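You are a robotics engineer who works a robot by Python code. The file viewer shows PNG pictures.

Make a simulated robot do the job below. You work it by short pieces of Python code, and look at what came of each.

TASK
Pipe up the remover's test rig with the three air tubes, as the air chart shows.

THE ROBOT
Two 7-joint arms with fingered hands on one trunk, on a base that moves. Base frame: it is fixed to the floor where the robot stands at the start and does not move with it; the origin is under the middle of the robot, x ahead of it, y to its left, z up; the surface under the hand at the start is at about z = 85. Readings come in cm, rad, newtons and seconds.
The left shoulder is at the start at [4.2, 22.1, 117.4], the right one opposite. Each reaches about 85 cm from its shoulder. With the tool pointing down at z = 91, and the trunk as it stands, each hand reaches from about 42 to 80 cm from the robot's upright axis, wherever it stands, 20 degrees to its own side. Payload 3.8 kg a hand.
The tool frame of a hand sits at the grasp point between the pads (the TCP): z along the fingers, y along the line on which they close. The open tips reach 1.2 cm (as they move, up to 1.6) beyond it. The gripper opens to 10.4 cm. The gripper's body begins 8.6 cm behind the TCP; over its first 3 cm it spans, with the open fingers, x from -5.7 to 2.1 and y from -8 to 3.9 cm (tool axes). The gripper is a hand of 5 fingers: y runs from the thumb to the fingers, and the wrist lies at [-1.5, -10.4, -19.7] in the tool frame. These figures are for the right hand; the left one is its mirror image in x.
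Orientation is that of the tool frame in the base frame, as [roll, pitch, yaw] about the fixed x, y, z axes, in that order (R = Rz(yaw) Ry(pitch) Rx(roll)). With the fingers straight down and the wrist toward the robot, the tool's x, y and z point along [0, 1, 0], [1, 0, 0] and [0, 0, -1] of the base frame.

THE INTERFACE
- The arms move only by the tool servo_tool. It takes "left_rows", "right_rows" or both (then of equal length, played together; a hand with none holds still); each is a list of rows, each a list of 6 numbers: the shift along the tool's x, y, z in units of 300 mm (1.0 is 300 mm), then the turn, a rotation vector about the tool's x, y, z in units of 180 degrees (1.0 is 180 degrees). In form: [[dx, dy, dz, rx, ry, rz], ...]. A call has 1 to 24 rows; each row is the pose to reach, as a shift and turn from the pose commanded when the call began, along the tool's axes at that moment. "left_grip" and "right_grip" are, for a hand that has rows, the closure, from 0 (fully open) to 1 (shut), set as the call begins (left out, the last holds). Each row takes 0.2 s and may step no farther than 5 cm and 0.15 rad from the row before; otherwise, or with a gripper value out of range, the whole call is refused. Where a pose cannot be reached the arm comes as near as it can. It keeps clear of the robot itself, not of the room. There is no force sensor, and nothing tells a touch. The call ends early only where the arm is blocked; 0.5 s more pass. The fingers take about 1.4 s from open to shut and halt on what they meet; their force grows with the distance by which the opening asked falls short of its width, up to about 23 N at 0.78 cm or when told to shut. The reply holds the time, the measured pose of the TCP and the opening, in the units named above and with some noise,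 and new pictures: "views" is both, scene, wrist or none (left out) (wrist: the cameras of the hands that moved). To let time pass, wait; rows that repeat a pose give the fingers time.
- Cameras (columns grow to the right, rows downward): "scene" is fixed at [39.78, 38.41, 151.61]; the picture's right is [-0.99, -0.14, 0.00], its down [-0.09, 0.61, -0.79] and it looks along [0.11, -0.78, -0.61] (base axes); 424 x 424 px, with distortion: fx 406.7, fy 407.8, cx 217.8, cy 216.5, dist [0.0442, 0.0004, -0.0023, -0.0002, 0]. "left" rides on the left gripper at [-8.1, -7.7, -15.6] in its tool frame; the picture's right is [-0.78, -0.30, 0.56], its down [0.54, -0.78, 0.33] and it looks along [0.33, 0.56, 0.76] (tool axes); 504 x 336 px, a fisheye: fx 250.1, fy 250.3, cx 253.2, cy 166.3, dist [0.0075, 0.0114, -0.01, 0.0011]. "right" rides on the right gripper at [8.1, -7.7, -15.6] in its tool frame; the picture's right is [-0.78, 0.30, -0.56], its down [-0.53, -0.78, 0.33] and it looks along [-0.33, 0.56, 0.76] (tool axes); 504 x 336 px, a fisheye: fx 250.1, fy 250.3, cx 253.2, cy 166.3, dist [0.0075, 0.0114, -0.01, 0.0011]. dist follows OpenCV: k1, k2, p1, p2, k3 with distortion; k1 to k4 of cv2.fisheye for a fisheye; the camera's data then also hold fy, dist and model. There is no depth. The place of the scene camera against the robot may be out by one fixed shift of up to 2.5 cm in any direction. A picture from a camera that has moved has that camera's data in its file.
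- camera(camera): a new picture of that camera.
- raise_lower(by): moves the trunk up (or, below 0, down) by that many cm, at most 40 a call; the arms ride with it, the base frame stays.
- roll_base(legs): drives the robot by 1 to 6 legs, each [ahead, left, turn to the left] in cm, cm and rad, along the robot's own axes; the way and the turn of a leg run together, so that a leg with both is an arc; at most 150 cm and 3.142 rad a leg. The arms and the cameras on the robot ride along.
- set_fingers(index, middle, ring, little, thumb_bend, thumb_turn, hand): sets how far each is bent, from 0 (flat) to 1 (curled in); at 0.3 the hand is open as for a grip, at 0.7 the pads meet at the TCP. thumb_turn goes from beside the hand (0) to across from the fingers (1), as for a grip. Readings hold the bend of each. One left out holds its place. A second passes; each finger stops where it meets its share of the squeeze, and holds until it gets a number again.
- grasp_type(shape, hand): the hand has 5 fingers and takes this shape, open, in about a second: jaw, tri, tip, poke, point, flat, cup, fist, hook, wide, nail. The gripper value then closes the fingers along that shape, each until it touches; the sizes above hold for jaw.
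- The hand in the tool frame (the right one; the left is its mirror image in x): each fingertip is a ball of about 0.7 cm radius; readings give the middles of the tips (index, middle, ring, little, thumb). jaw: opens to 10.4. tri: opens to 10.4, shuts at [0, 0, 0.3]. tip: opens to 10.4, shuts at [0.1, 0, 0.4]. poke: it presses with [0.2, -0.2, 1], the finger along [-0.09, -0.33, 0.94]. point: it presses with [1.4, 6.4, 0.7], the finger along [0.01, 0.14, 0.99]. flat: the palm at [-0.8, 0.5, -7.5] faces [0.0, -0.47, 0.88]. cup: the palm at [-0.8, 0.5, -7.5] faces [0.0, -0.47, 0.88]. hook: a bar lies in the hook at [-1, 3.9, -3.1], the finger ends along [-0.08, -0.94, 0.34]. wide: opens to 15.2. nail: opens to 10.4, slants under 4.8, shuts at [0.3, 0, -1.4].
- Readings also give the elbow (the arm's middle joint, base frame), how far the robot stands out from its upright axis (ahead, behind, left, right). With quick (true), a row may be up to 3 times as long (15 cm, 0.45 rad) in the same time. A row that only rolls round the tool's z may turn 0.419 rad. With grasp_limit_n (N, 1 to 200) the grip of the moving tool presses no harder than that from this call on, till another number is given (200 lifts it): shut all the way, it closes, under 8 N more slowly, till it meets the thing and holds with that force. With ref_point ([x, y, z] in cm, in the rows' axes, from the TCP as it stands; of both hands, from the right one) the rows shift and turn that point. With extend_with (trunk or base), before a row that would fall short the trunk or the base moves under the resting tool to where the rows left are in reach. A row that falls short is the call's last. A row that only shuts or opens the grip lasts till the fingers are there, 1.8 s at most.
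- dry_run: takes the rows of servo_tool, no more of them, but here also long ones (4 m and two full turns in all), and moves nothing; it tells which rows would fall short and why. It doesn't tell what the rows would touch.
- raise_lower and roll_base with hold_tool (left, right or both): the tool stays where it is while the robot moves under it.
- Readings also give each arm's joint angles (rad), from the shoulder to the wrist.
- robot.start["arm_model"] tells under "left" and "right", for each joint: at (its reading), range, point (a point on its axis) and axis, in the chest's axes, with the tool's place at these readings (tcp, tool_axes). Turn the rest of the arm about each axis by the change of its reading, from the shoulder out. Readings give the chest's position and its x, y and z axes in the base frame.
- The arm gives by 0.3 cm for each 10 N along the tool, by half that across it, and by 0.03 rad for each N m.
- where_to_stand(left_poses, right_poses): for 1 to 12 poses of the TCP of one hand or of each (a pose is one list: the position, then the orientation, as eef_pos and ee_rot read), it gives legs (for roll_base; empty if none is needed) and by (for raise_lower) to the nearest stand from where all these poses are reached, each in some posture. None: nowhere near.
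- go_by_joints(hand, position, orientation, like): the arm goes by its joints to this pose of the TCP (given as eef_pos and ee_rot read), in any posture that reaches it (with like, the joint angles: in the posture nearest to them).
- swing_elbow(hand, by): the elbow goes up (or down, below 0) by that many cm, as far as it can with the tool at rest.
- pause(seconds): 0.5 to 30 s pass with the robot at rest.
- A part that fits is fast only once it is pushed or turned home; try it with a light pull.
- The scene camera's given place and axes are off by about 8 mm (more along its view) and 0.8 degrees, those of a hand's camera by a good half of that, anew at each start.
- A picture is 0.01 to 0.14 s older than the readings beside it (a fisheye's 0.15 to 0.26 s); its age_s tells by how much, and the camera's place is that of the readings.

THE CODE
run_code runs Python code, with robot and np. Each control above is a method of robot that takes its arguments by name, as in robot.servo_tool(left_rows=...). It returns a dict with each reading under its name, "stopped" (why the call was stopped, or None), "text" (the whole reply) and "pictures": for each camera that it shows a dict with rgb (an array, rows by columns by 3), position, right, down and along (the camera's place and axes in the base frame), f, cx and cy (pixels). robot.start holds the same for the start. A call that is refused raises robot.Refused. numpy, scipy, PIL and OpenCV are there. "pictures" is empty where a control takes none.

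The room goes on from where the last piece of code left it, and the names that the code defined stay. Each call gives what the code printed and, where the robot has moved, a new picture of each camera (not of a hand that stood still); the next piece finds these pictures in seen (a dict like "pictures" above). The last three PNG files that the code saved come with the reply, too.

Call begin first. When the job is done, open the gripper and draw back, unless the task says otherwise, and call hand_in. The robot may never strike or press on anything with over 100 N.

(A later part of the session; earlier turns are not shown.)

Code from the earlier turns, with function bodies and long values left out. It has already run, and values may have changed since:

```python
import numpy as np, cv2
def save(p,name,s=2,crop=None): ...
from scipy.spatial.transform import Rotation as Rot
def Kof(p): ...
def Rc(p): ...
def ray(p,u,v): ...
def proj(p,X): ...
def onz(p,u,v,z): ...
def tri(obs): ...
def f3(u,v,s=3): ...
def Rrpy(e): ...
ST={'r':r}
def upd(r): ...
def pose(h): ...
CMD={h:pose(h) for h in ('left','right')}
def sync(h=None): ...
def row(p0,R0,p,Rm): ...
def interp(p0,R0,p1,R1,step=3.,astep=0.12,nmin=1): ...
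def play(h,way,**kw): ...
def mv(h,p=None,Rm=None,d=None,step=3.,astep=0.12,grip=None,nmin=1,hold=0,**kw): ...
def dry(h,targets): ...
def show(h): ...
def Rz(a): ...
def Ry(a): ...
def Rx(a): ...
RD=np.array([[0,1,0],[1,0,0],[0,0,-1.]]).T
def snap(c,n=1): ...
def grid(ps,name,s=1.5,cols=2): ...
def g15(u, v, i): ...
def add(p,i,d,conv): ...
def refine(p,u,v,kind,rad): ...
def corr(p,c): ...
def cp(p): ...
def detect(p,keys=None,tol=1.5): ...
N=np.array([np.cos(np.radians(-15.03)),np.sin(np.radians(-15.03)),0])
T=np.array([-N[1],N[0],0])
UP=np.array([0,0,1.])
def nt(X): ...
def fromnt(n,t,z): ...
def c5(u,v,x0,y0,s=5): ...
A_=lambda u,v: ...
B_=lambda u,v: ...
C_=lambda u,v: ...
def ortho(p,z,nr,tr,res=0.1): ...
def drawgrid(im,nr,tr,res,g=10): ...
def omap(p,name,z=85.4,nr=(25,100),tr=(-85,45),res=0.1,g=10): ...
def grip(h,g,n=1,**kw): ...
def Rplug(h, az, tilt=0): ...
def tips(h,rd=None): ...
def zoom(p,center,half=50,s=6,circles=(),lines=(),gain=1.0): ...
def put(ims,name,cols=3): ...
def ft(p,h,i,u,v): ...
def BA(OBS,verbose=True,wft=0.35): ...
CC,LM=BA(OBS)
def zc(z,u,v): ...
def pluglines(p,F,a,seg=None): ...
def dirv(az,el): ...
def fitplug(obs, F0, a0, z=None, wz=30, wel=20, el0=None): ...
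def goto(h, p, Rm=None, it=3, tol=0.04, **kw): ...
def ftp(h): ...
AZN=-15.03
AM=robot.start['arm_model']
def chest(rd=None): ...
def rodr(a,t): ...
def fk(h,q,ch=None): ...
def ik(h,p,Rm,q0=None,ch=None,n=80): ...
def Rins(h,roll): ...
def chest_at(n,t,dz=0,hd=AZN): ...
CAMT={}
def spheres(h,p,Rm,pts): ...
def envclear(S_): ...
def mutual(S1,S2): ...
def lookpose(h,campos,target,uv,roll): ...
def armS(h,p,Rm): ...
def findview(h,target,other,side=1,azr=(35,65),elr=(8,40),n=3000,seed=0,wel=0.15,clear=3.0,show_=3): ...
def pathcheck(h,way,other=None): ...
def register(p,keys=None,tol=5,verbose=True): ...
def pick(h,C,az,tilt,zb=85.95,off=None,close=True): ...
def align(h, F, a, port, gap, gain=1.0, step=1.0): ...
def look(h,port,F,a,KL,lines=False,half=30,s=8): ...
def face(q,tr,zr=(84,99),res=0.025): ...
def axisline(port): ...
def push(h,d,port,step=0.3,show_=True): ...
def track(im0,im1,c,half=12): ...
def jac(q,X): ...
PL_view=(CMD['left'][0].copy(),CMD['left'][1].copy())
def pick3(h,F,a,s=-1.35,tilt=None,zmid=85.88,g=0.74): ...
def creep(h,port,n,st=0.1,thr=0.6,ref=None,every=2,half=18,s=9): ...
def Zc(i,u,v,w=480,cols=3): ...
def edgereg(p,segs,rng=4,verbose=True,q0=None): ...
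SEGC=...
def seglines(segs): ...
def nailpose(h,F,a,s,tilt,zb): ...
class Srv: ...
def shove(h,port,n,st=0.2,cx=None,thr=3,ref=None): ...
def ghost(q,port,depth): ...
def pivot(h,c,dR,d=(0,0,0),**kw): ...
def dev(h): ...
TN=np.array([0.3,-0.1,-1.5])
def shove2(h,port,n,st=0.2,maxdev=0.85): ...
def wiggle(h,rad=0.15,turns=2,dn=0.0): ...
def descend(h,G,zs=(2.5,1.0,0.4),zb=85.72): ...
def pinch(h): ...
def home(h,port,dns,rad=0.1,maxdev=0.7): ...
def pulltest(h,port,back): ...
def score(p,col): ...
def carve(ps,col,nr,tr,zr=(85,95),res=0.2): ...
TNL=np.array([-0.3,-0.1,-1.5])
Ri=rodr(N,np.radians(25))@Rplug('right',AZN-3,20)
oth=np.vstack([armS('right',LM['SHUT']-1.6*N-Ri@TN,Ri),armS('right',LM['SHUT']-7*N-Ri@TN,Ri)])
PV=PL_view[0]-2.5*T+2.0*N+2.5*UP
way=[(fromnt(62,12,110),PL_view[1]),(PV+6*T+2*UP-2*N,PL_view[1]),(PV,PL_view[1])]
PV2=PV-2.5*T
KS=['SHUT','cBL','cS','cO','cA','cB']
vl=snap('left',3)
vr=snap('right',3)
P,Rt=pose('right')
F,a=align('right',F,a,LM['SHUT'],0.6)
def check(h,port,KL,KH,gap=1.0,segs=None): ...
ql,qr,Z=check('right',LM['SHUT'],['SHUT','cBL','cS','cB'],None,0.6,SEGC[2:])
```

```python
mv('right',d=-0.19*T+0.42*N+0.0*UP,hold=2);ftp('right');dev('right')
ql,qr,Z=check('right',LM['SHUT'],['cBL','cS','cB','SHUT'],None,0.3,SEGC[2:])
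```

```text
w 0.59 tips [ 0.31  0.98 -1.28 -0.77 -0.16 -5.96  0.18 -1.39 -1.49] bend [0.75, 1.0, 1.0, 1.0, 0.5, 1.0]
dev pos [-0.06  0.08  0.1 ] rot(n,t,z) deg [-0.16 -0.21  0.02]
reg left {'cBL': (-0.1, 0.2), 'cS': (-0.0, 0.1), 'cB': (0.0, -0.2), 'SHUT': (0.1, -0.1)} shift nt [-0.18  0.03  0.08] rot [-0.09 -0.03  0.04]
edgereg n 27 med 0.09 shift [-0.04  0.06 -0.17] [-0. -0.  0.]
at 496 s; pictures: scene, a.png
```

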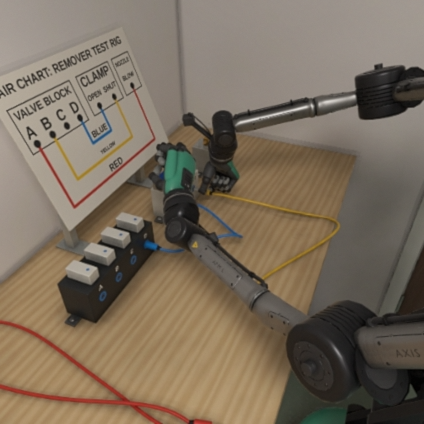

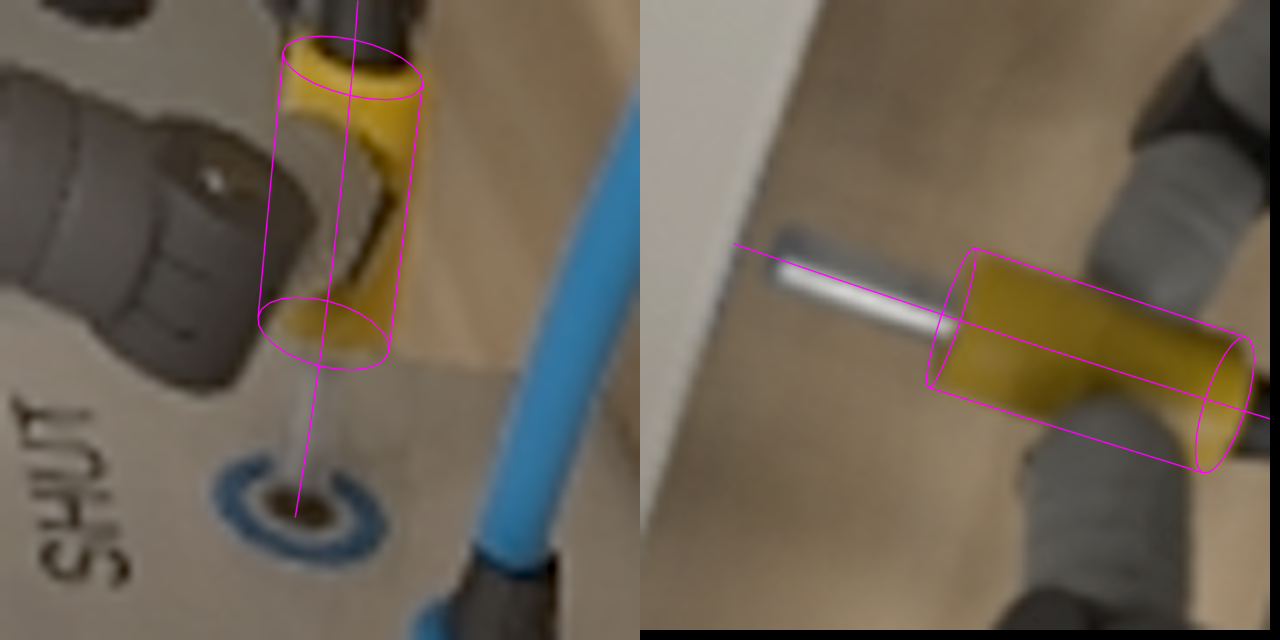

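```python
mv('right',d=0.03*UP+0.1*N,hold=1)
shove2('right',LM['SHUT'],4,maxdev=0.3)
```

```text
0.20 err [-0.03  0.11  0.2 ] w 0.59 [ 0.31  0.98 -1.28  0.18 -1.39 -1.49]
0.40 err [0.15 0.1  0.15] w 0.59 [ 0.31  0.98 -1.28  0.18 -1.39 -1.49]
0.60 err [0.08 0.02 0.2 ] w 0.59 [ 0.31  0.98 -1.28  0.19 -1.32 -1.56]
0.80 err [0.21 0.11 0.19] w 0.57 [ 0.37  0.86 -1.3   0.15 -1.32 -1.54]
at 499 s; pictures: scene, right, a.png
```

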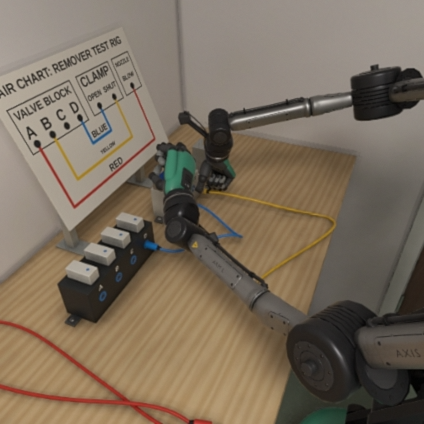

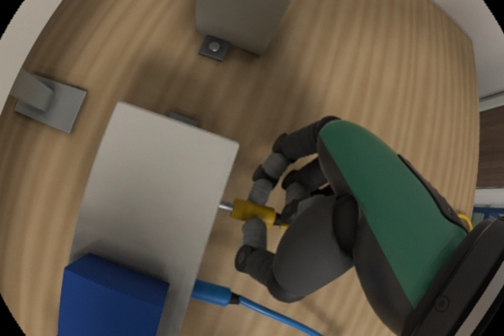

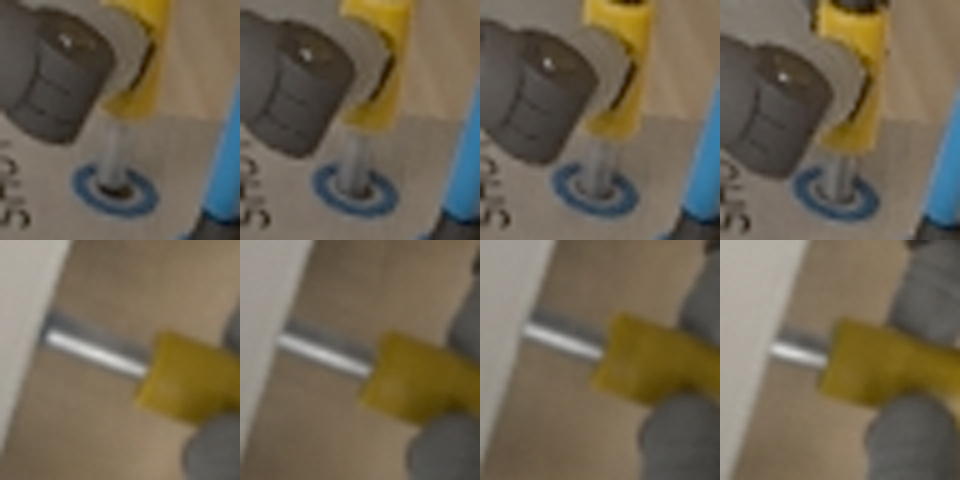

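```python
home('right',LM['SHUT'],[0.4,0.4,0.35,0.3,0.25,0.2],rad=0.15,maxdev=0.45)
```

```text
0.4 err [0.01 0.17 0.22] w 0.54 [ 0.37  0.86 -1.3   0.15 -1.32 -1.54]
0.4 err [-0.02  0.11  0.15] w 0.54 [ 0.37  0.86 -1.3   0.15 -1.3  -1.51]
0.35 err [-0.32  0.15  0.03] w 0.54 [ 0.37  0.86 -1.3   0.08 -1.28 -1.52]
0.3 err [-0.48  0.17  0.06] w 0.53 [ 0.38  0.94 -1.28  0.08 -1.28 -1.52]
at 508 s; pictures: scene, right, a.png
```

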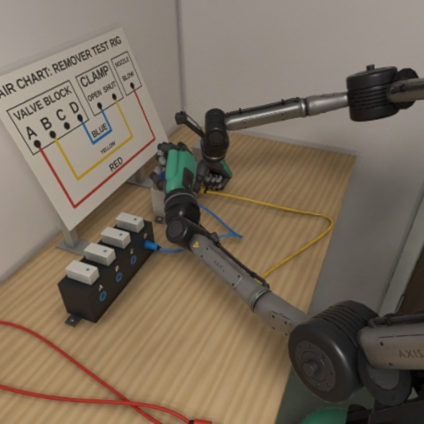

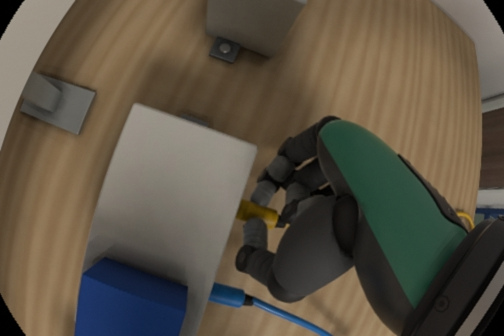

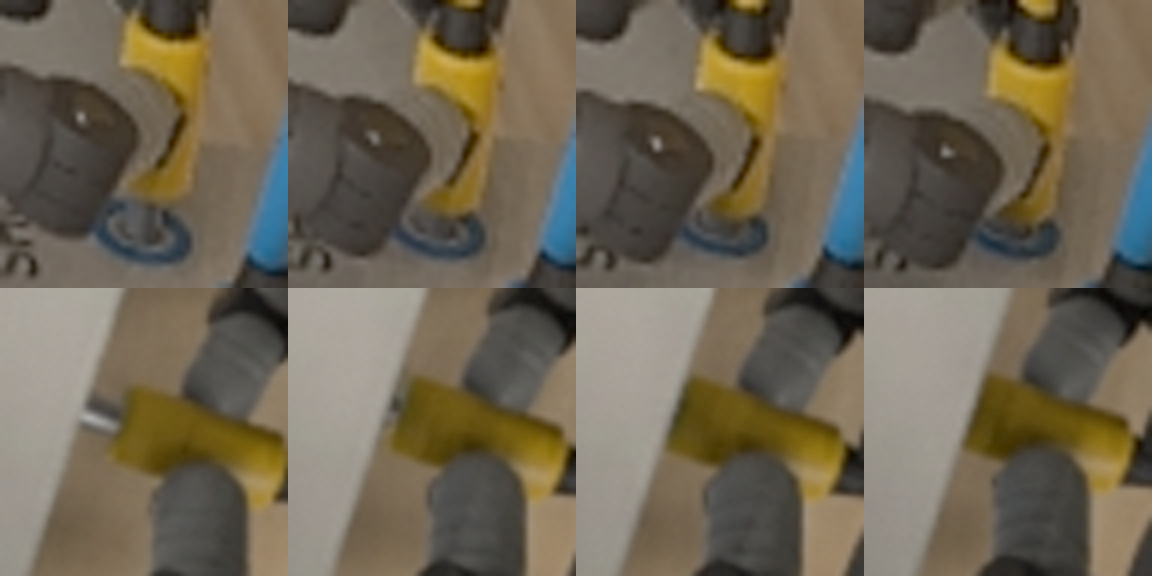

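```python
mv('right',d=0.06*UP+0.03*T)
home('right',LM['SHUT'],[0.1,0.1,0.12],rad=0.17,maxdev=0.75)
```

```text
0.1 err [-0.39  0.11  0.07] w 0.53 [ 0.45  0.84 -1.27  0.2  -1.3  -1.48]
0.1 err [-0.36  0.04  0.  ] w 0.52 [ 0.45  0.84 -1.27  0.2  -1.3  -1.48]
0.12 err [-0.39  0.03  0.07] w 0.52 [ 0.3   0.92 -1.31  0.2  -1.3  -1.48]
at 515 s; pictures: scene, right, a.png
```

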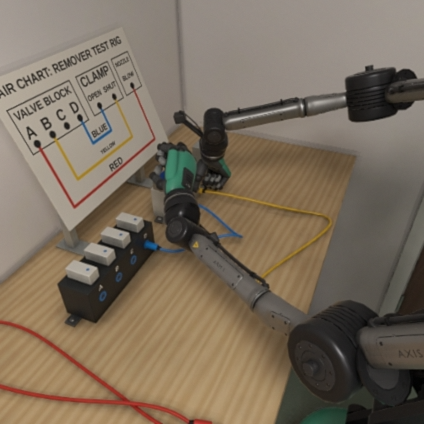

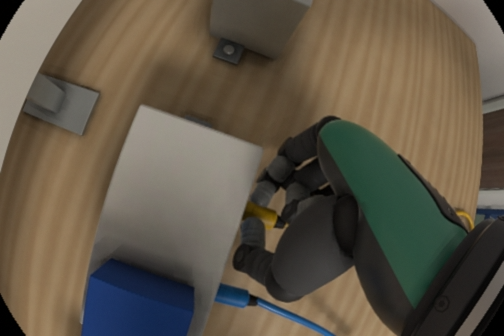

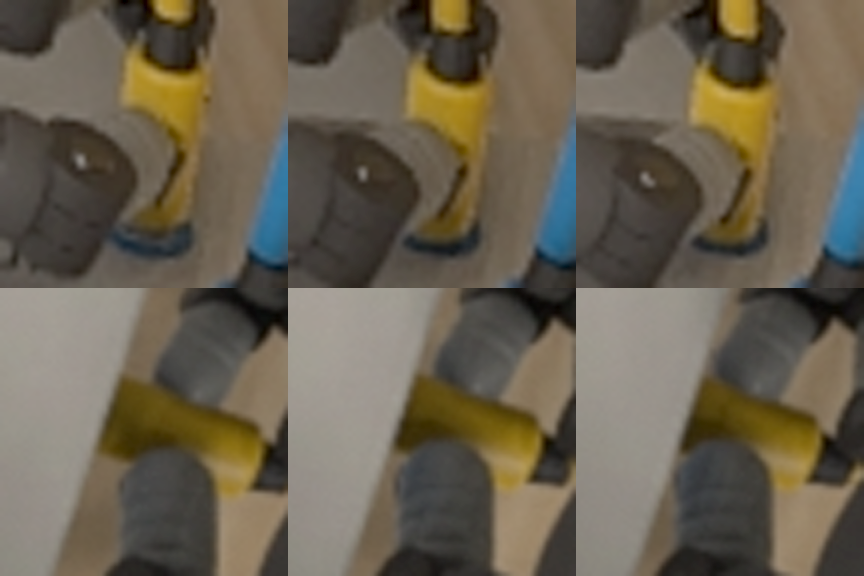

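```python
home('right',LM['SHUT'],[0.15,0.15],rad=0.15,maxdev=0.6)
vl=snap('left',3);ql2=dict(ql,rgb=vl['rgb'])
d0=track(ql['rgb'],vl['rgb'],proj(ql,LM['OPEN']-1.5*N),12);print('left view drift',d0)
put([zoom(ql2,LM['SHUT']-2*N,25,10,lines=ghost(ql,LM['SHUT'],1.8),gain=1.4)],'b.png')
```

```text
0.15 err [-0.51  0.06  0.  ] w 0.53 [ 0.3   0.92 -1.31  0.2  -1.3  -1.48]
0.15 err [-0.63  0.06  0.  ] w 0.52 [ 0.3   0.92 -1.31  0.2  -1.3  -1.48]
left view drift [0.93 2.49]
at 519 s; pictures: scene, a.png, b.png
```

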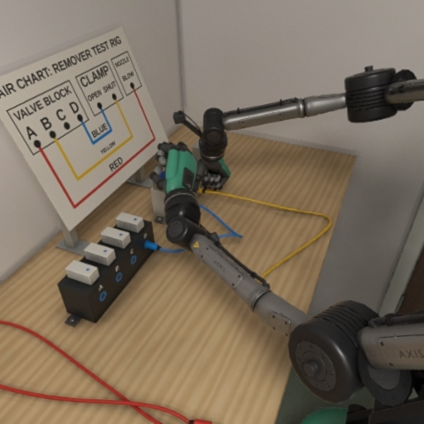

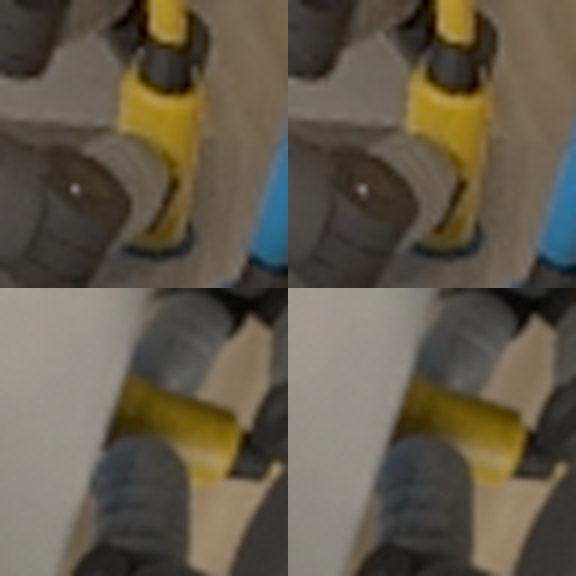

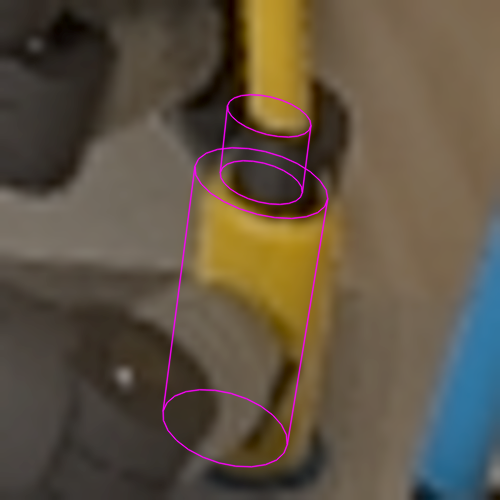

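```python
pulltest('right',LM['SHUT'],0.75)
mv('right',d=-1.5*N+5*(rodr(N,np.radians(25))@UP),step=1.2)
mv('right',fromnt(58,-36,97),Rplug('right',AZN+10,25),step=2,hold=2)
vl=snap('left',3);ql=register(vl,['cBL','cS','cB','BLOW']);vr=snap('right',3);qr=edgereg(vr,SEGC[2:],3)
put([zoom(ql,LM['SHUT']-2*N,25,10,lines=ghost(ql,LM['SHUT'],1.8),gain=1.4),zoom(qr,LM['SHUT']+3*T-N,62,4,gain=1.3)],'b.png')
```

```text
dev pos [ 0.02 -0.07  0.  ] rot(n,t,z) deg [ 0.19 -0.17  0.21]
dev pos [0.33 0.13 0.11] rot(n,t,z) deg [ 0.25 -0.18  0.22]
w 0.46 tips [ 0.4   0.76 -1.28 -0.8  -0.35 -5.95  0.4  -1.39 -1.46] bend [0.75, 1.0, 1.0, 1.0, 0.5, 1.0]
dev pos [-0.32  0.16  0.01] rot(n,t,z) deg [0.3  0.04 0.22]
reg left {'cBL': (-0.2, 0.0), 'cS': (0.1, 0.0), 'cB': (0.0, -0.0), 'BLOW': (0.1, -0.0)} shift nt [ 0.03 -0.01  0.03] rot [ 0.14 -0.05  0.02]
edgereg n 24 med 0.09 shift [ 0.35 -0.02 -0.2 ] [0.04 0.01 0.  ]
at 529 s; pictures: scene, right, a.png, b.png
```

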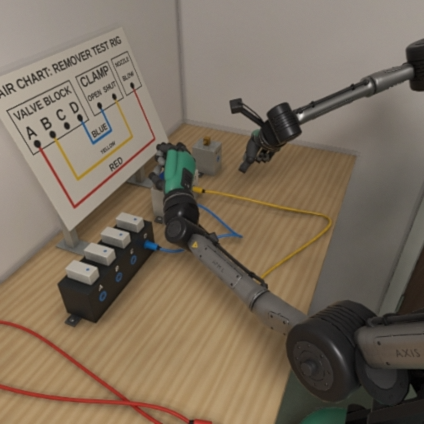

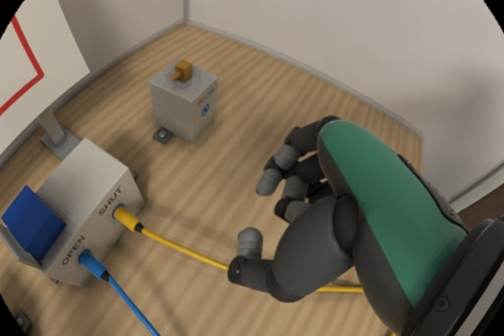

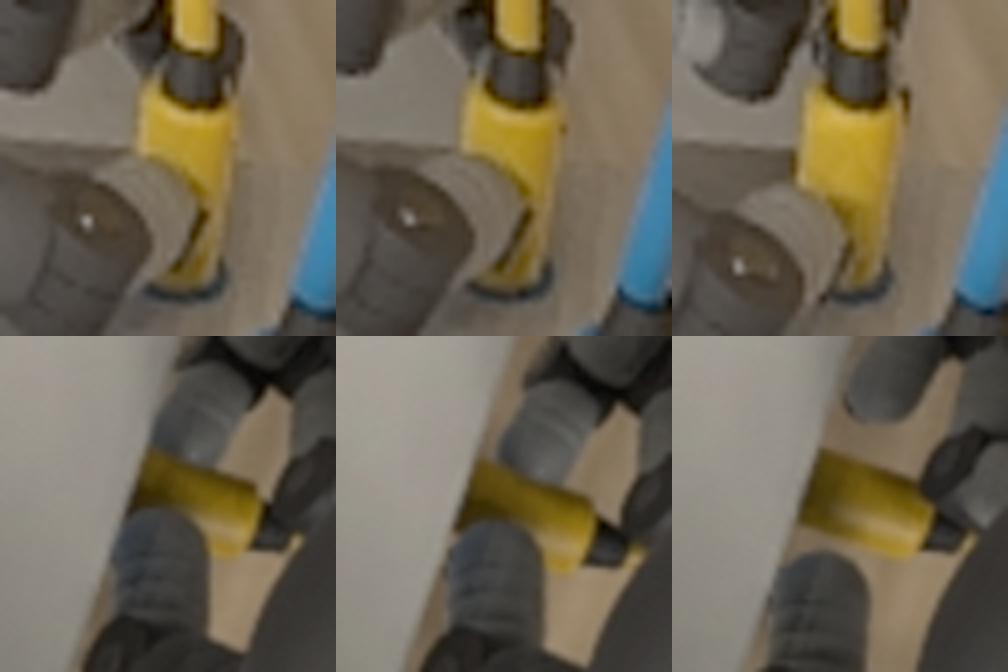

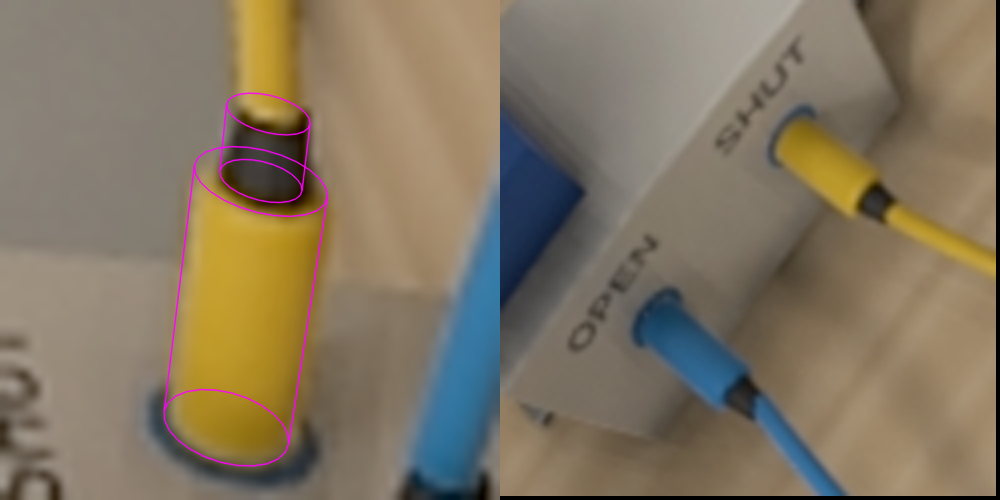

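```python
sc=snap('scene',2);save(sc,'sc.png',2.2);omap(cp(sc),'om.png')
```

```text
at 529 s; pictures: sc.png, om.png
```

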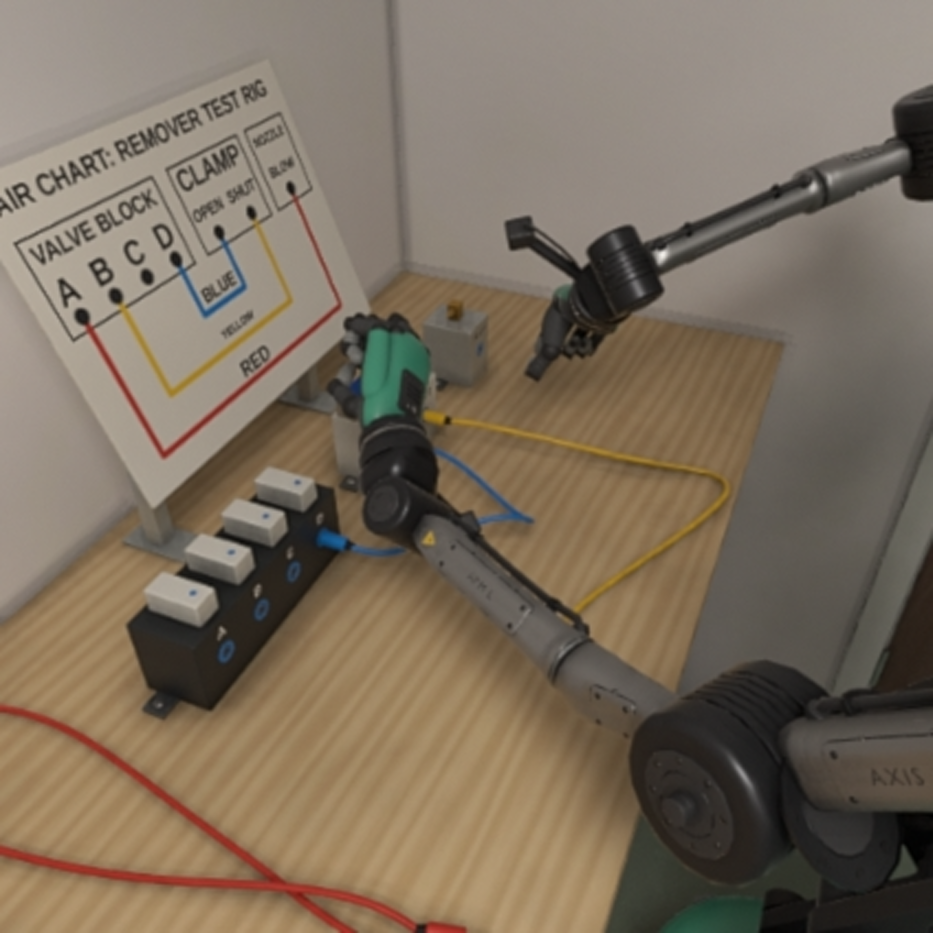

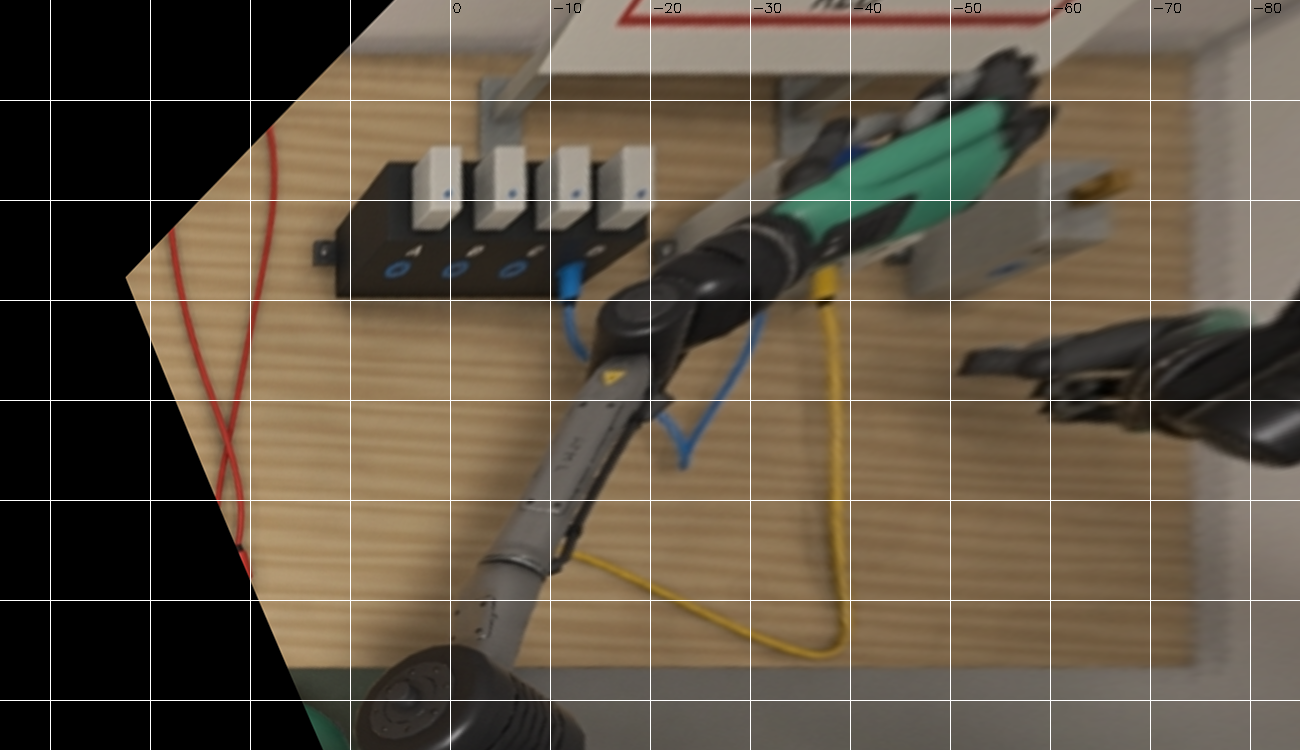

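```python
Rpark=Rz(-65)@Ry(-20)@RD
print(nt(CMD['left'][0]),nt(CMD['left'][1][:,2]))
pathcheck('left',[(fromnt(62,12,110),CMD['left'][1]),(fromnt(56,27,108),Rpark)])
```

```text
[ 70.89 -17.   106.21] [ 0.91 -0.41 -0.11]
path: ikerr 0.00 margin 0.38 env 4.6 mutual 11.6
at 529 s; pictures: none, as the robot has not moved
```

```python
mv('left',fromnt(62,12,110),step=4);mv('left',fromnt(56,27,108),Rpark,step=4);show('left')
sc=snap('scene',3);save(sc,'sc.png',2.2);omap(cp(sc),'om.png',z=86)
vl=snap('left',2);vr=snap('right',2);grid([vl,vr],'lr.png',1.5,2)
```

```text
left pos [ 60.86  11.54 108.1 ] err [-0.23 -0.01  0.1 ] rot err [-0.16 -0.14  0.38] w 1.56 q [0.97, 1.485, -1.115, 1.894, -0.962, 0.602, 2.267] elbow [27.95, 45.22, 127.95]
at 534 s; pictures: scene, left, sc.png, om.png, lr.png
```

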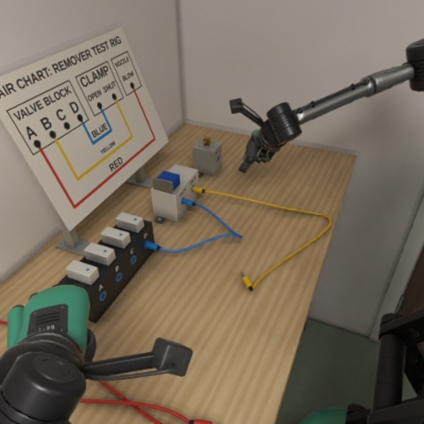

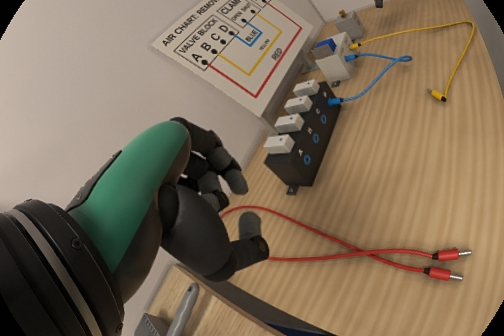

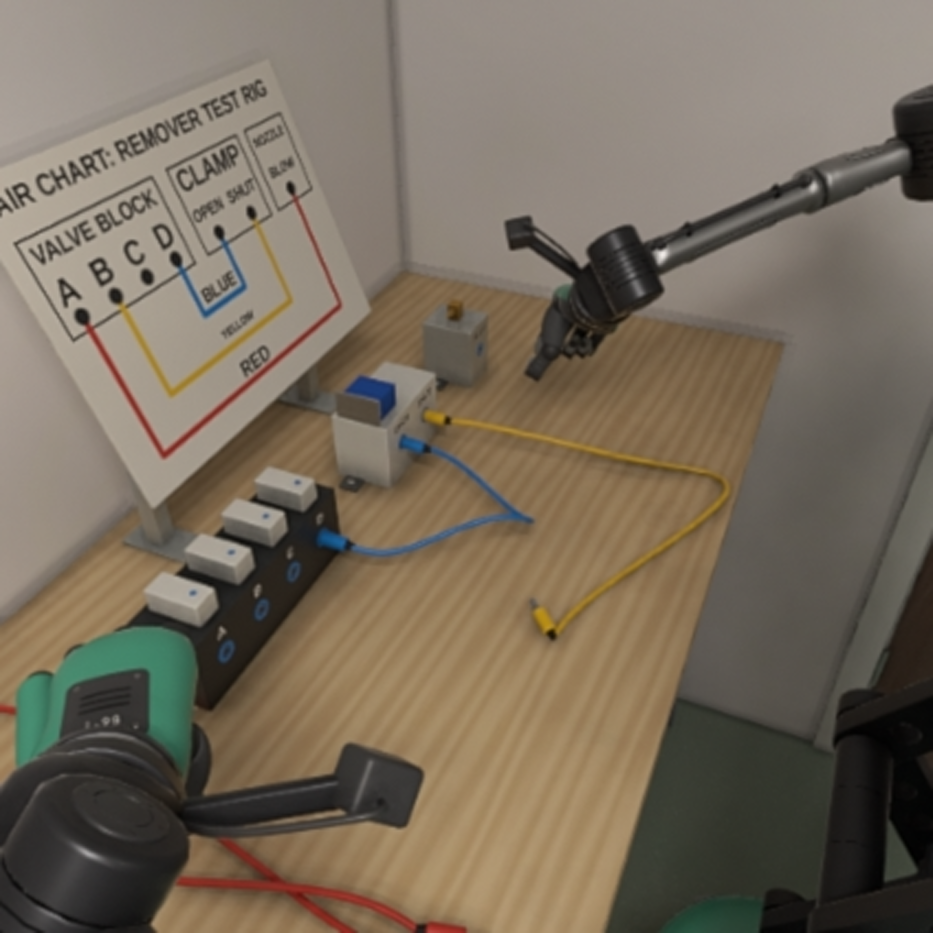

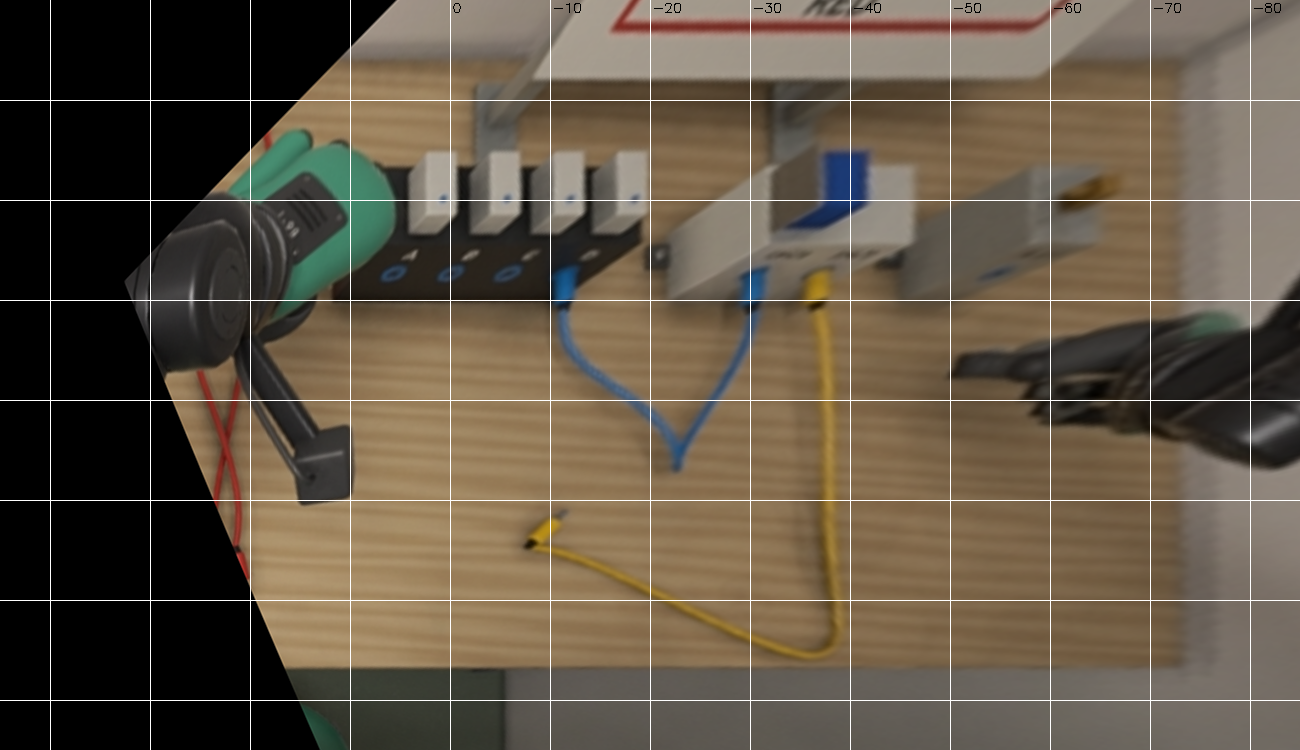

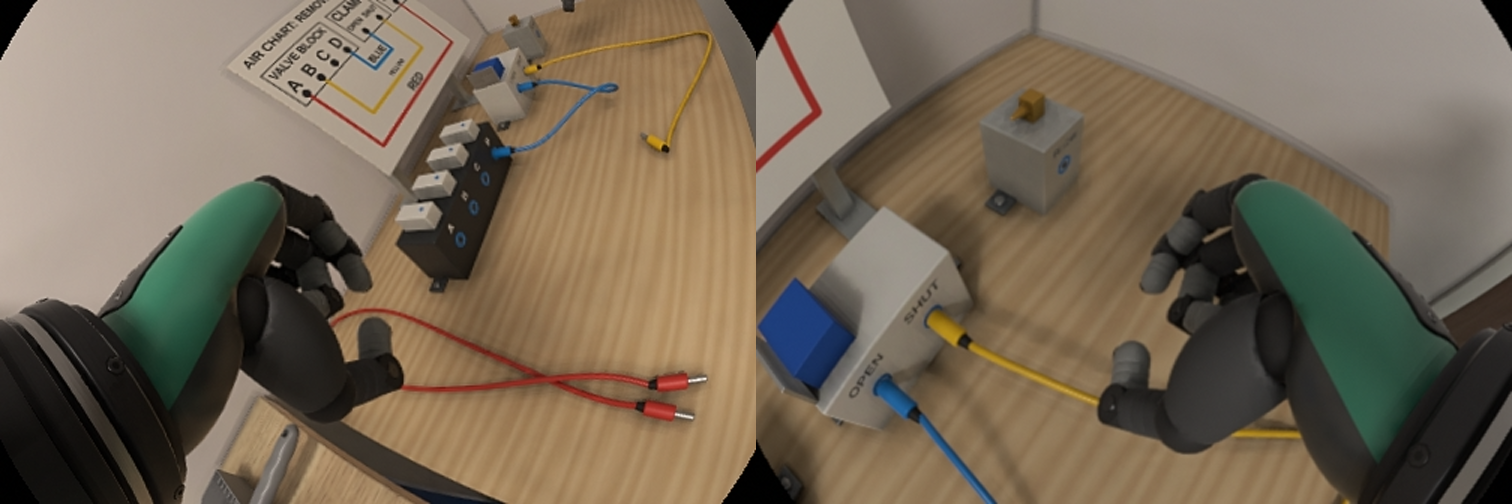

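```python
c=fromnt(47.3,-9.8,86)
Z=[zoom(sc,c,20,14,gain=1.2),zoom(vl,c,20,14,gain=1.2)];put(Z,'a.png')
MM=np.eye(3)-2*np.outer(T,T);MX=np.diag([-1.,1,1])
def mirror(p,Rm,t0=0): return p-2*(p@T-t0)*T, MM@Rm@MX
print(nt(PL_view[0]),nt(PL_view[0]+PL_view[1]@CAMT['left'][0]))
RiL=rodr(N,np.radians(-25))@Rplug('left',AZN+3,21)
for k in 'AB':
    S_=armS('left',LM[k]-6.5*N-RiL@TNL,RiL);print(envclear(S_));S_=armS('left',LM[k]-1.6*N-RiL@TNL,RiL)
    pv,Rv=mirror(PL_view[0]+1.5*N+(26+1.5)*T+2.5*UP,PL_view[1]);pv=pv+(LM[k]@T)*T
    S2=armS('right',pv,Rv);print(k,nt(pv),nt(pv+Rv@CAMT['right'][0]),envclear(S2),mutual(S_,S2));print(np.c_[nt(S2[:,:3]),S2[:,3]])
a0=dirv(np.radians(AZN-48),0);G,Rg=nailpose('left',fromnt(47.9,-10.5,86),a0,-1.6,20,85.75);S_=armS('left',G,Rg);print(np.c_[nt(S_[:,:3]),S_[:,3]])
```

```text
[ 68.89 -12.   103.71] [54.16 -3.94 93.97]
ik left 103.16 0.00 [-0.03 -0.4   0.    2.47 -2.86  0.51  2.99]
-0.7317338914935787
ik left 0.00 0.09 [ 0.66 -0.32 -0.03  0.98 -0.53 -1.45  2.02]
ik right 0.00 0.53 [ 1.27  0.69 -1.9   1.29 -2.01 -0.9   2.47]
A [ 70.39  -7.4  106.21] [ 56.01 -14.22  97.68] 4.937562085230006 5.4985164616677515
[[ 69.49  -7.81 106.32   2.8 ]
 [ 65.9  -10.43 107.97   5.5 ]
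 [ 61.67 -14.88 106.7    5.5 ]
 [ 58.61 -19.67 104.7    5.  ]
 [ 55.67 -23.88 103.04   5.5 ]
 [ 55.52 -15.07  96.83   3.5 ]
 [ 52.18 -26.14 105.72   4.5 ]
 [ 48.13 -28.72 108.9    4.5 ]
 [ 44.07 -31.31 112.07   4.5 ]
 [ 40.01 -33.89 115.24   4.5 ]
 [ 35.95 -36.48 118.41   4.5 ]
 [ 32.48 -38.69 121.13   6.5 ]
 [ 25.67 -33.74 123.72   6.  ]
 [ 18.86 -28.79 126.31   6.  ]]
ik left 0.00 0.58 [ 1.35  0.18 -1.86  1.16 -2.03  1.28 -0.17]
-0.7466002764628739
ik left 0.00 0.05 [ 0.75 -0.35 -0.14  0.81 -0.49 -1.43  2.17]
ik right 0.00 0.42 [ 1.29  0.77 -1.94  1.26 -2.07 -0.98  2.58]
B [ 70.39 -12.79 106.21] [ 56.01 -19.61  97.68] 4.937562085230006 5.495865273152177
[[ 69.49 -13.19 106.32   2.8 ]
 [ 65.9  -15.82 107.97   5.5 ]
 [ 61.67 -20.27 106.7    5.5 ]
 [ 58.61 -25.05 104.7    5.  ]
 [ 55.67 -29.27 103.04   5.5 ]
 [ 55.52 -20.46  96.83   3.5 ]
 [ 52.   -31.01 105.86   4.5 ]
 [ 47.74 -32.99 109.19   4.5 ]
 [ 43.47 -34.97 112.52   4.5 ]
 [ 39.21 -36.95 115.85   4.5 ]
 [ 34.94 -38.93 119.18   4.5 ]
 [ 31.28 -40.62 122.03   6.5 ]
 [ 24.83 -35.09 124.35   6.  ]
 [ 18.39 -29.56 126.67   6.  ]]
ik left 39.21 0.00 [-0.94 -0.4  -0.2   1.99 -2.86  0.48  3.  ]
[[ 46.85  -9.19  85.22   2.8 ]
 [ 44.88  -7.    88.94   5.5 ]
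 [ 41.39  -7.61  94.11   5.5 ]
 [ 37.39  -9.14  98.34   5.  ]
 [ 33.9  -10.35 102.28   5.5 ]
 [ 42.88 -16.29 101.71   3.5 ]
 [ 13.12   8.77  96.73   4.5 ]
 [  8.32   9.06  99.9    4.5 ]
 [  3.51   9.36 103.07   4.5 ]
 [ -1.29   9.65 106.24   4.5 ]
 [ -6.1    9.95 109.41   4.5 ]
 [-10.22  10.2  112.12   6.5 ]
 [ -4.14  13.75 117.41   6.  ]
 [  1.95  17.3  122.7    6.  ]]
at 534 s; pictures: a.png
```

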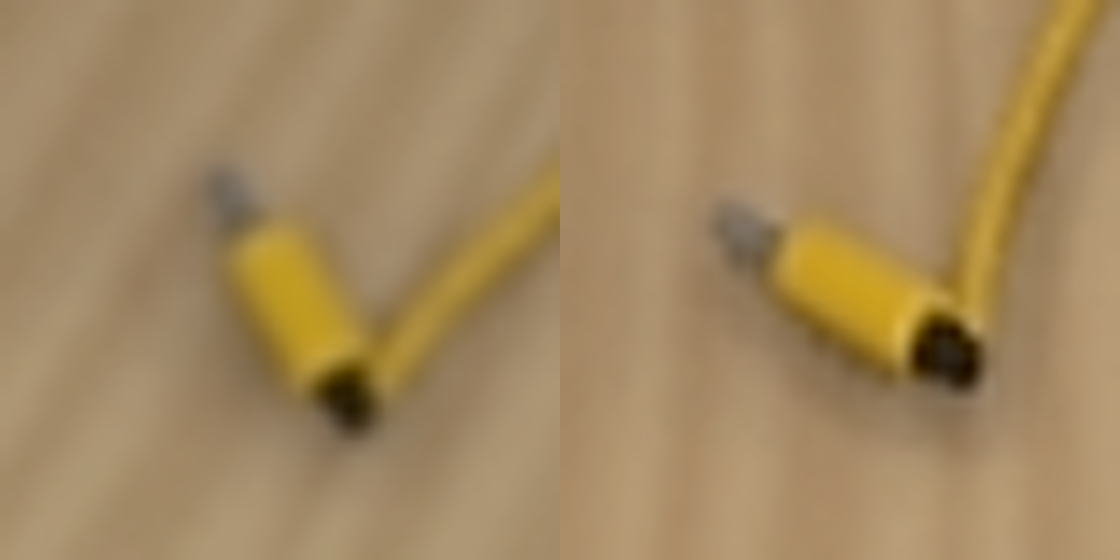

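```python
obs=[(sc,1.8,*zc(Z[0],218,172)),(sc,0,*zc(Z[0],258,240)),(sc,-2.75,*zc(Z[0],332,378)),(vl,1.8,*zc(Z[1],715-560,213)),(vl,0,*zc(Z[1],792-560,252)),(vl,-2.75,*zc(Z[1],922-560,338))]
Fy,ay=fitplug(obs,fromnt(47.9,-10.5,86),a0,z=85.95,el0=0)
G,Rg=nailpose('left',Fy,ay,-1.5,20,85.75)
def mik(h,p,Rm,n=40,seed=0):
    rng=np.random.default_rng(seed);rg=np.array(AM[h]['range']);out=[]
    for i in range(n):
        q,e,mg,pts=ik(h,p,Rm,rng.uniform(rg[:,0],rg[:,1]))
        if e<0.1: out.append((mg,q,nt(pts[3])))
    out.sort(key=lambda b:-b[0]);res=[]
    for o in out:
        if all(np.abs(o[1]-r_[1]).max()>0.4 for r_ in res): res.append(o)
    for r_ in res[:5]: print('  mg %.2f'%r_[0],r_[1],'elbow',r_[2])
    return res
print(np.array(AM['left']['range']).T)
print('grasp');mik('left',G,Rg)
print('B');mik('left',LM['B']-3*N-RiL@TNL,RiL)
print('A');mik('left',LM['A']-3*N-RiL@TNL,RiL)
print(ST['r']['right_joint angles'])
print(dry('left',[(G+12*UP,Rg),(G,Rg),(G+8*UP,Rg),(LM['B']-8*N-RiL@TNL+3*UP,RiL),(LM['B']-1.5*N-RiL@TNL,RiL)]))
```

```text
F [ 43.6  -22.54  85.95] nt [ 47.96 -10.46  85.95] az,el [-62.34   0.03] res [-0.46 -0.57 -0.13  0.29 -0.34 -0.47  0.35 -0.17  0.5   0.46  0.28 -0.04]
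[[-1.15 -0.4  -2.57  0.03 -2.86 -2.01 -3.  ]
 [ 2.97  2.57  2.57  2.51  2.86  2.01  3.  ]]
grasp
  mg 0.40 [ 0.41  0.03 -1.23  1.53 -0.35 -1.6   2.06] elbow [ 22.01  20.09 103.01]
  mg 0.30 [ 1.33 -0.1  -2.18  1.53 -2.46  1.46 -0.27] elbow [ 37.43  16.56 120.66]
  mg 0.17 [-0.01 -0.23 -0.8   1.53  2.31  1.36 -1.45] elbow [ 11.29  13.3  101.75]
B
  mg 0.51 [ 1.18  0.11 -1.54  0.93 -2.26  1.35 -0.39] elbow [ 37.    22.02 118.1 ]
  mg 0.40 [ 0.89  0.   -0.93  0.93  0.3  -1.51  2.52] elbow [ 33.44  19.58 112.17]
  mg 0.24 [ 0.74 -0.16 -0.54  0.93 -0.11 -1.53  2.33] elbow [ 30.84  15.83 109.97]
A
  mg 0.67 [ 1.26  0.27 -1.68  1.08 -2.14  1.29 -0.36] elbow [ 37.32  26.87 119.99]
  mg 0.48 [ 0.84  0.15 -0.9   1.08  0.33 -1.53  2.48] elbow [ 32.62  24.   111.07]
  mg 0.34 [ 0.66 -0.06 -0.46  1.08 -0.11 -1.55  2.23] elbow [ 29.59  18.73 108.08]
  mg 0.03 [ 0.59 -0.37  0.03  1.08  2.53  1.45 -1.18] elbow [ 27.25  11.33 108.5 ]
[1.059, 1.152, -1.415, 1.922, 0.49, -1.466, 2.466]
left hand would fall short: row 1, 2, 3, 4, 5 (row 1: joint 5, 7 at its end (1 is at the shoulder); short by 23.8 cm and 0.977 rad; another posture of the arm reaches the last pose; with extend_with the robot looks for a place from which the rows are in reach)
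left fingertips at the last pose, as now bent (base frame): [[67.3, -13.7, 89.1], [65.0, -13.8, 92.3], [63.2, -13.6, 92.6], [61.9, -13.4, 92.9], [66.7, -16.4, 90.5]]
at 534 s; pictures: scene
```

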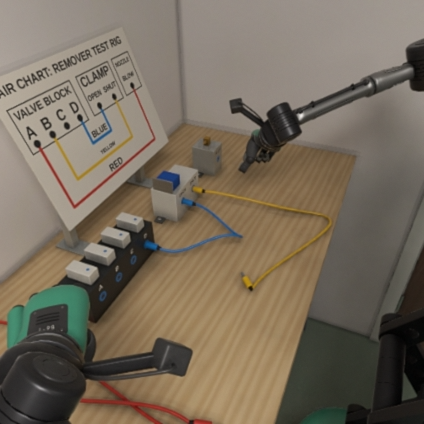

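```python
def jpath(h,q1,n=15):
    q0=np.array(ST['r'][h+'_joint angles']);o='left' if h=='right' else 'right'
    P,Ro,pts,_=fk(o,ST['r'][o+'_joint angles']);oth=spheres(o,P,Ro,pts)
    for s in np.linspace(0,1,n):
        q=q0+(np.array(q1)-q0)*s;P,Rr_,pts,_=fk(h,q);S_=spheres(h,P,Rr_,pts);print('%.2f'%s,nt(P),'env %.1f mut %.1f'%(envclear(S_),mutual(S_,oth)))
PH=fromnt(48,0,104)
q,e,mg,pts=ik('left',PH,Rg,[0.7,0.4,-1.2,1.7,-0.2,-1.5,2.1]);print(q,e,mg,nt(pts[3]));jpath('left',q,9);qH=q
```

```text
[ 0.27 -0.   -0.8   2.15 -0.51 -1.94  1.4 ] 4.7383644972882215e-14 0.06287529057106656 [ 19.11  19.76 101.92]
0.00 [ 55.77  27.   108.08] env 11.1 mut 46.5
0.12 [ 59.9   17.61 109.73] env 14.1 mut 38.8
0.25 [ 62.32  10.35 112.25] env 13.8 mut 32.8
0.38 [ 63.61   5.77 114.47] env 12.2 mut 27.3
0.50 [ 63.94   3.59 115.25] env 8.1 mut 21.8
0.62 [ 63.02   2.9  113.98] env 4.9 mut 17.9
0.75 [ 60.3    2.56 110.88] env 4.7 mut 15.5
0.88 [ 55.29   1.69 107.02] env 8.2 mut 14.0
1.00 [ 48.   0. 104.] env 13.4 mut 13.0
at 534 s; pictures: none, as the robot has not moved
```

```python
for PH,q0 in [(fromnt(52,2,101),[0.9,0.6,-1.5,1.7,0.2,-1.5,2.4]),(fromnt(54,4,101),[0.9,0.6,-1.5,1.7,0.2,-1.5,2.4]),(G+5*UP,[0.9,0.4,-1.5,1.7,0.2,-1.5,2.4]),(G,[0.9,0.4,-1.5,1.7,0.2,-1.5,2.4])]:
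    q,e,mg,pts=ik('left',PH,Rg,q0);print(nt(PH),q,'%.2f %.2f'%(e,mg),nt(pts[3]))
PH=fromnt(52,2,101);qH=ik('left',PH,Rg,[0.9,0.6,-1.5,1.7,0.2,-1.5,2.4])[0];jpath('left',qH,9)
```

```text
[ 52.   2. 101.] [ 0.98  0.49 -1.34  2.06  0.32 -1.84  2.16] 0.00 0.16 [ 32.76  33.   114.72]
[ 54.   4. 101.] [ 0.99  0.54 -1.31  2.03  0.35 -1.78  2.11] 0.00 0.23 [ 32.36  34.53 115.32]
[47.19 -9.49 89.28] [ 0.28 -0.04 -1.06  1.66 -0.5  -1.67  1.85] 0.00 0.34 [ 19.    18.27 102.05]
[47.19 -9.49 84.28] [ 0.25 -0.04 -1.07  1.53 -0.52 -1.54  1.92] 0.00 0.36 [ 18.15  18.29 101.78]
0.00 [ 55.77  27.   108.08] env 11.1 mut 46.5
0.12 [ 60.07  19.99 111.33] env 16.0 mut 41.3
0.25 [ 63.4   15.16 114.14] env 15.5 mut 37.8
0.38 [ 65.79  12.02 115.34] env 15.5 mut 34.3
0.50 [ 66.96   9.74 114.39] env 13.6 mut 30.4
0.62 [ 66.41   7.62 111.51] env 11.2 mut 26.6
0.75 [ 63.69   5.42 107.56] env 9.0 mut 22.6
0.88 [ 58.72   3.36 103.68] env 9.7 mut 18.2
1.00 [ 52.   2. 101.] env 10.5 mut 13.9
at 534 s; pictures: none, as the robot has not moved
```

```python
def gj(h,p,Rm,like=None):
    kw={} if like is None else dict(like=[float(x) for x in like])
    r=upd(robot.go_by_joints(hand=h,position=[float(x) for x in p],orientation=[float(x) for x in Rot.from_matrix(Rm).as_euler('xyz')],**kw));CMD[h]=(np.array(p,float),Rm.copy());print(r.get('stopped'));show(h)
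gj('left',PH,Rg,qH)
grip('left',0.74,2);ftp('left')
print(dry('left',[(G+6*UP,Rg),(G,Rg),(G+8*UP,Rg),(LM['B']-8*N-RiL@TNL+3*UP,RiL),(LM['B']-1.5*N-RiL@TNL,RiL)]))
```

```text
None
left pos [ 50.69 -11.62 101.01] err [-0.05 -0.07  0.01] rot err [-0.06  0.13  0.03] w 1.56 q [0.969, 0.482, -1.328, 2.053, 0.316, -1.843, 2.15] elbow [40.26, 23.24, 114.71]
w 2.68 tips [-0.23  2.   -1.39  0.87 -0.46 -4.7  -0.36 -2.3  -1.35] bend [0.71, 0.93, 0.95, 0.96, 0.5, 1.0]
every row is in reach
left fingertips at the last pose, as now bent (base frame): [[67.5, -13.4, 88.6], [65.2, -14.0, 92.1], [63.4, -13.8, 92.4], [62.0, -13.5, 92.7], [66.8, -17.1, 90.5]]
at 539 s; pictures: scene, left
```

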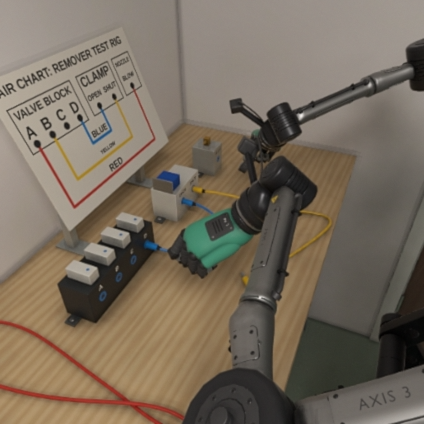

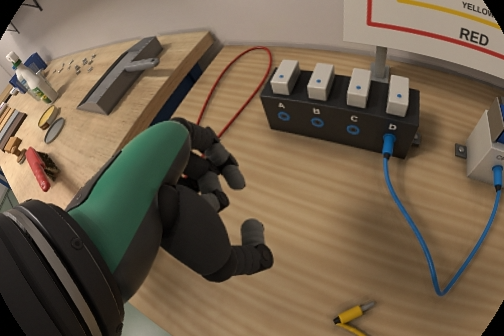

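```python
pathcheck('left',[(G+6*UP,Rg),(G+4*UP,Rg)])
mv('left',G+7*UP,Rg,step=3);mv('left',G+4*UP,Rg,step=2,hold=2);show('left')
v=snap('left',3);qv=cp(v);Z=[zoom(v,Fy-1*ay,45,8,lines=pluglines(v,Fy,ay),gain=1.2),zoom(v,Fy-1*ay,45,8,gain=1.2)];put(Z,'a.png')
```

```text
path: ikerr 0.00 margin 0.16 env -0.6 mutual 4.3
left pos [ 42.9  -21.32  88.06] err [-0.22  0.08 -0.22] rot err [-0.06  0.13 -0.08] w 2.68 q [0.81, 0.112, -1.569, 1.639, 0.093, -1.74, 2.356] elbow [35.69, 13.36, 109.38]
at 541 s; pictures: scene, left, a.png
```

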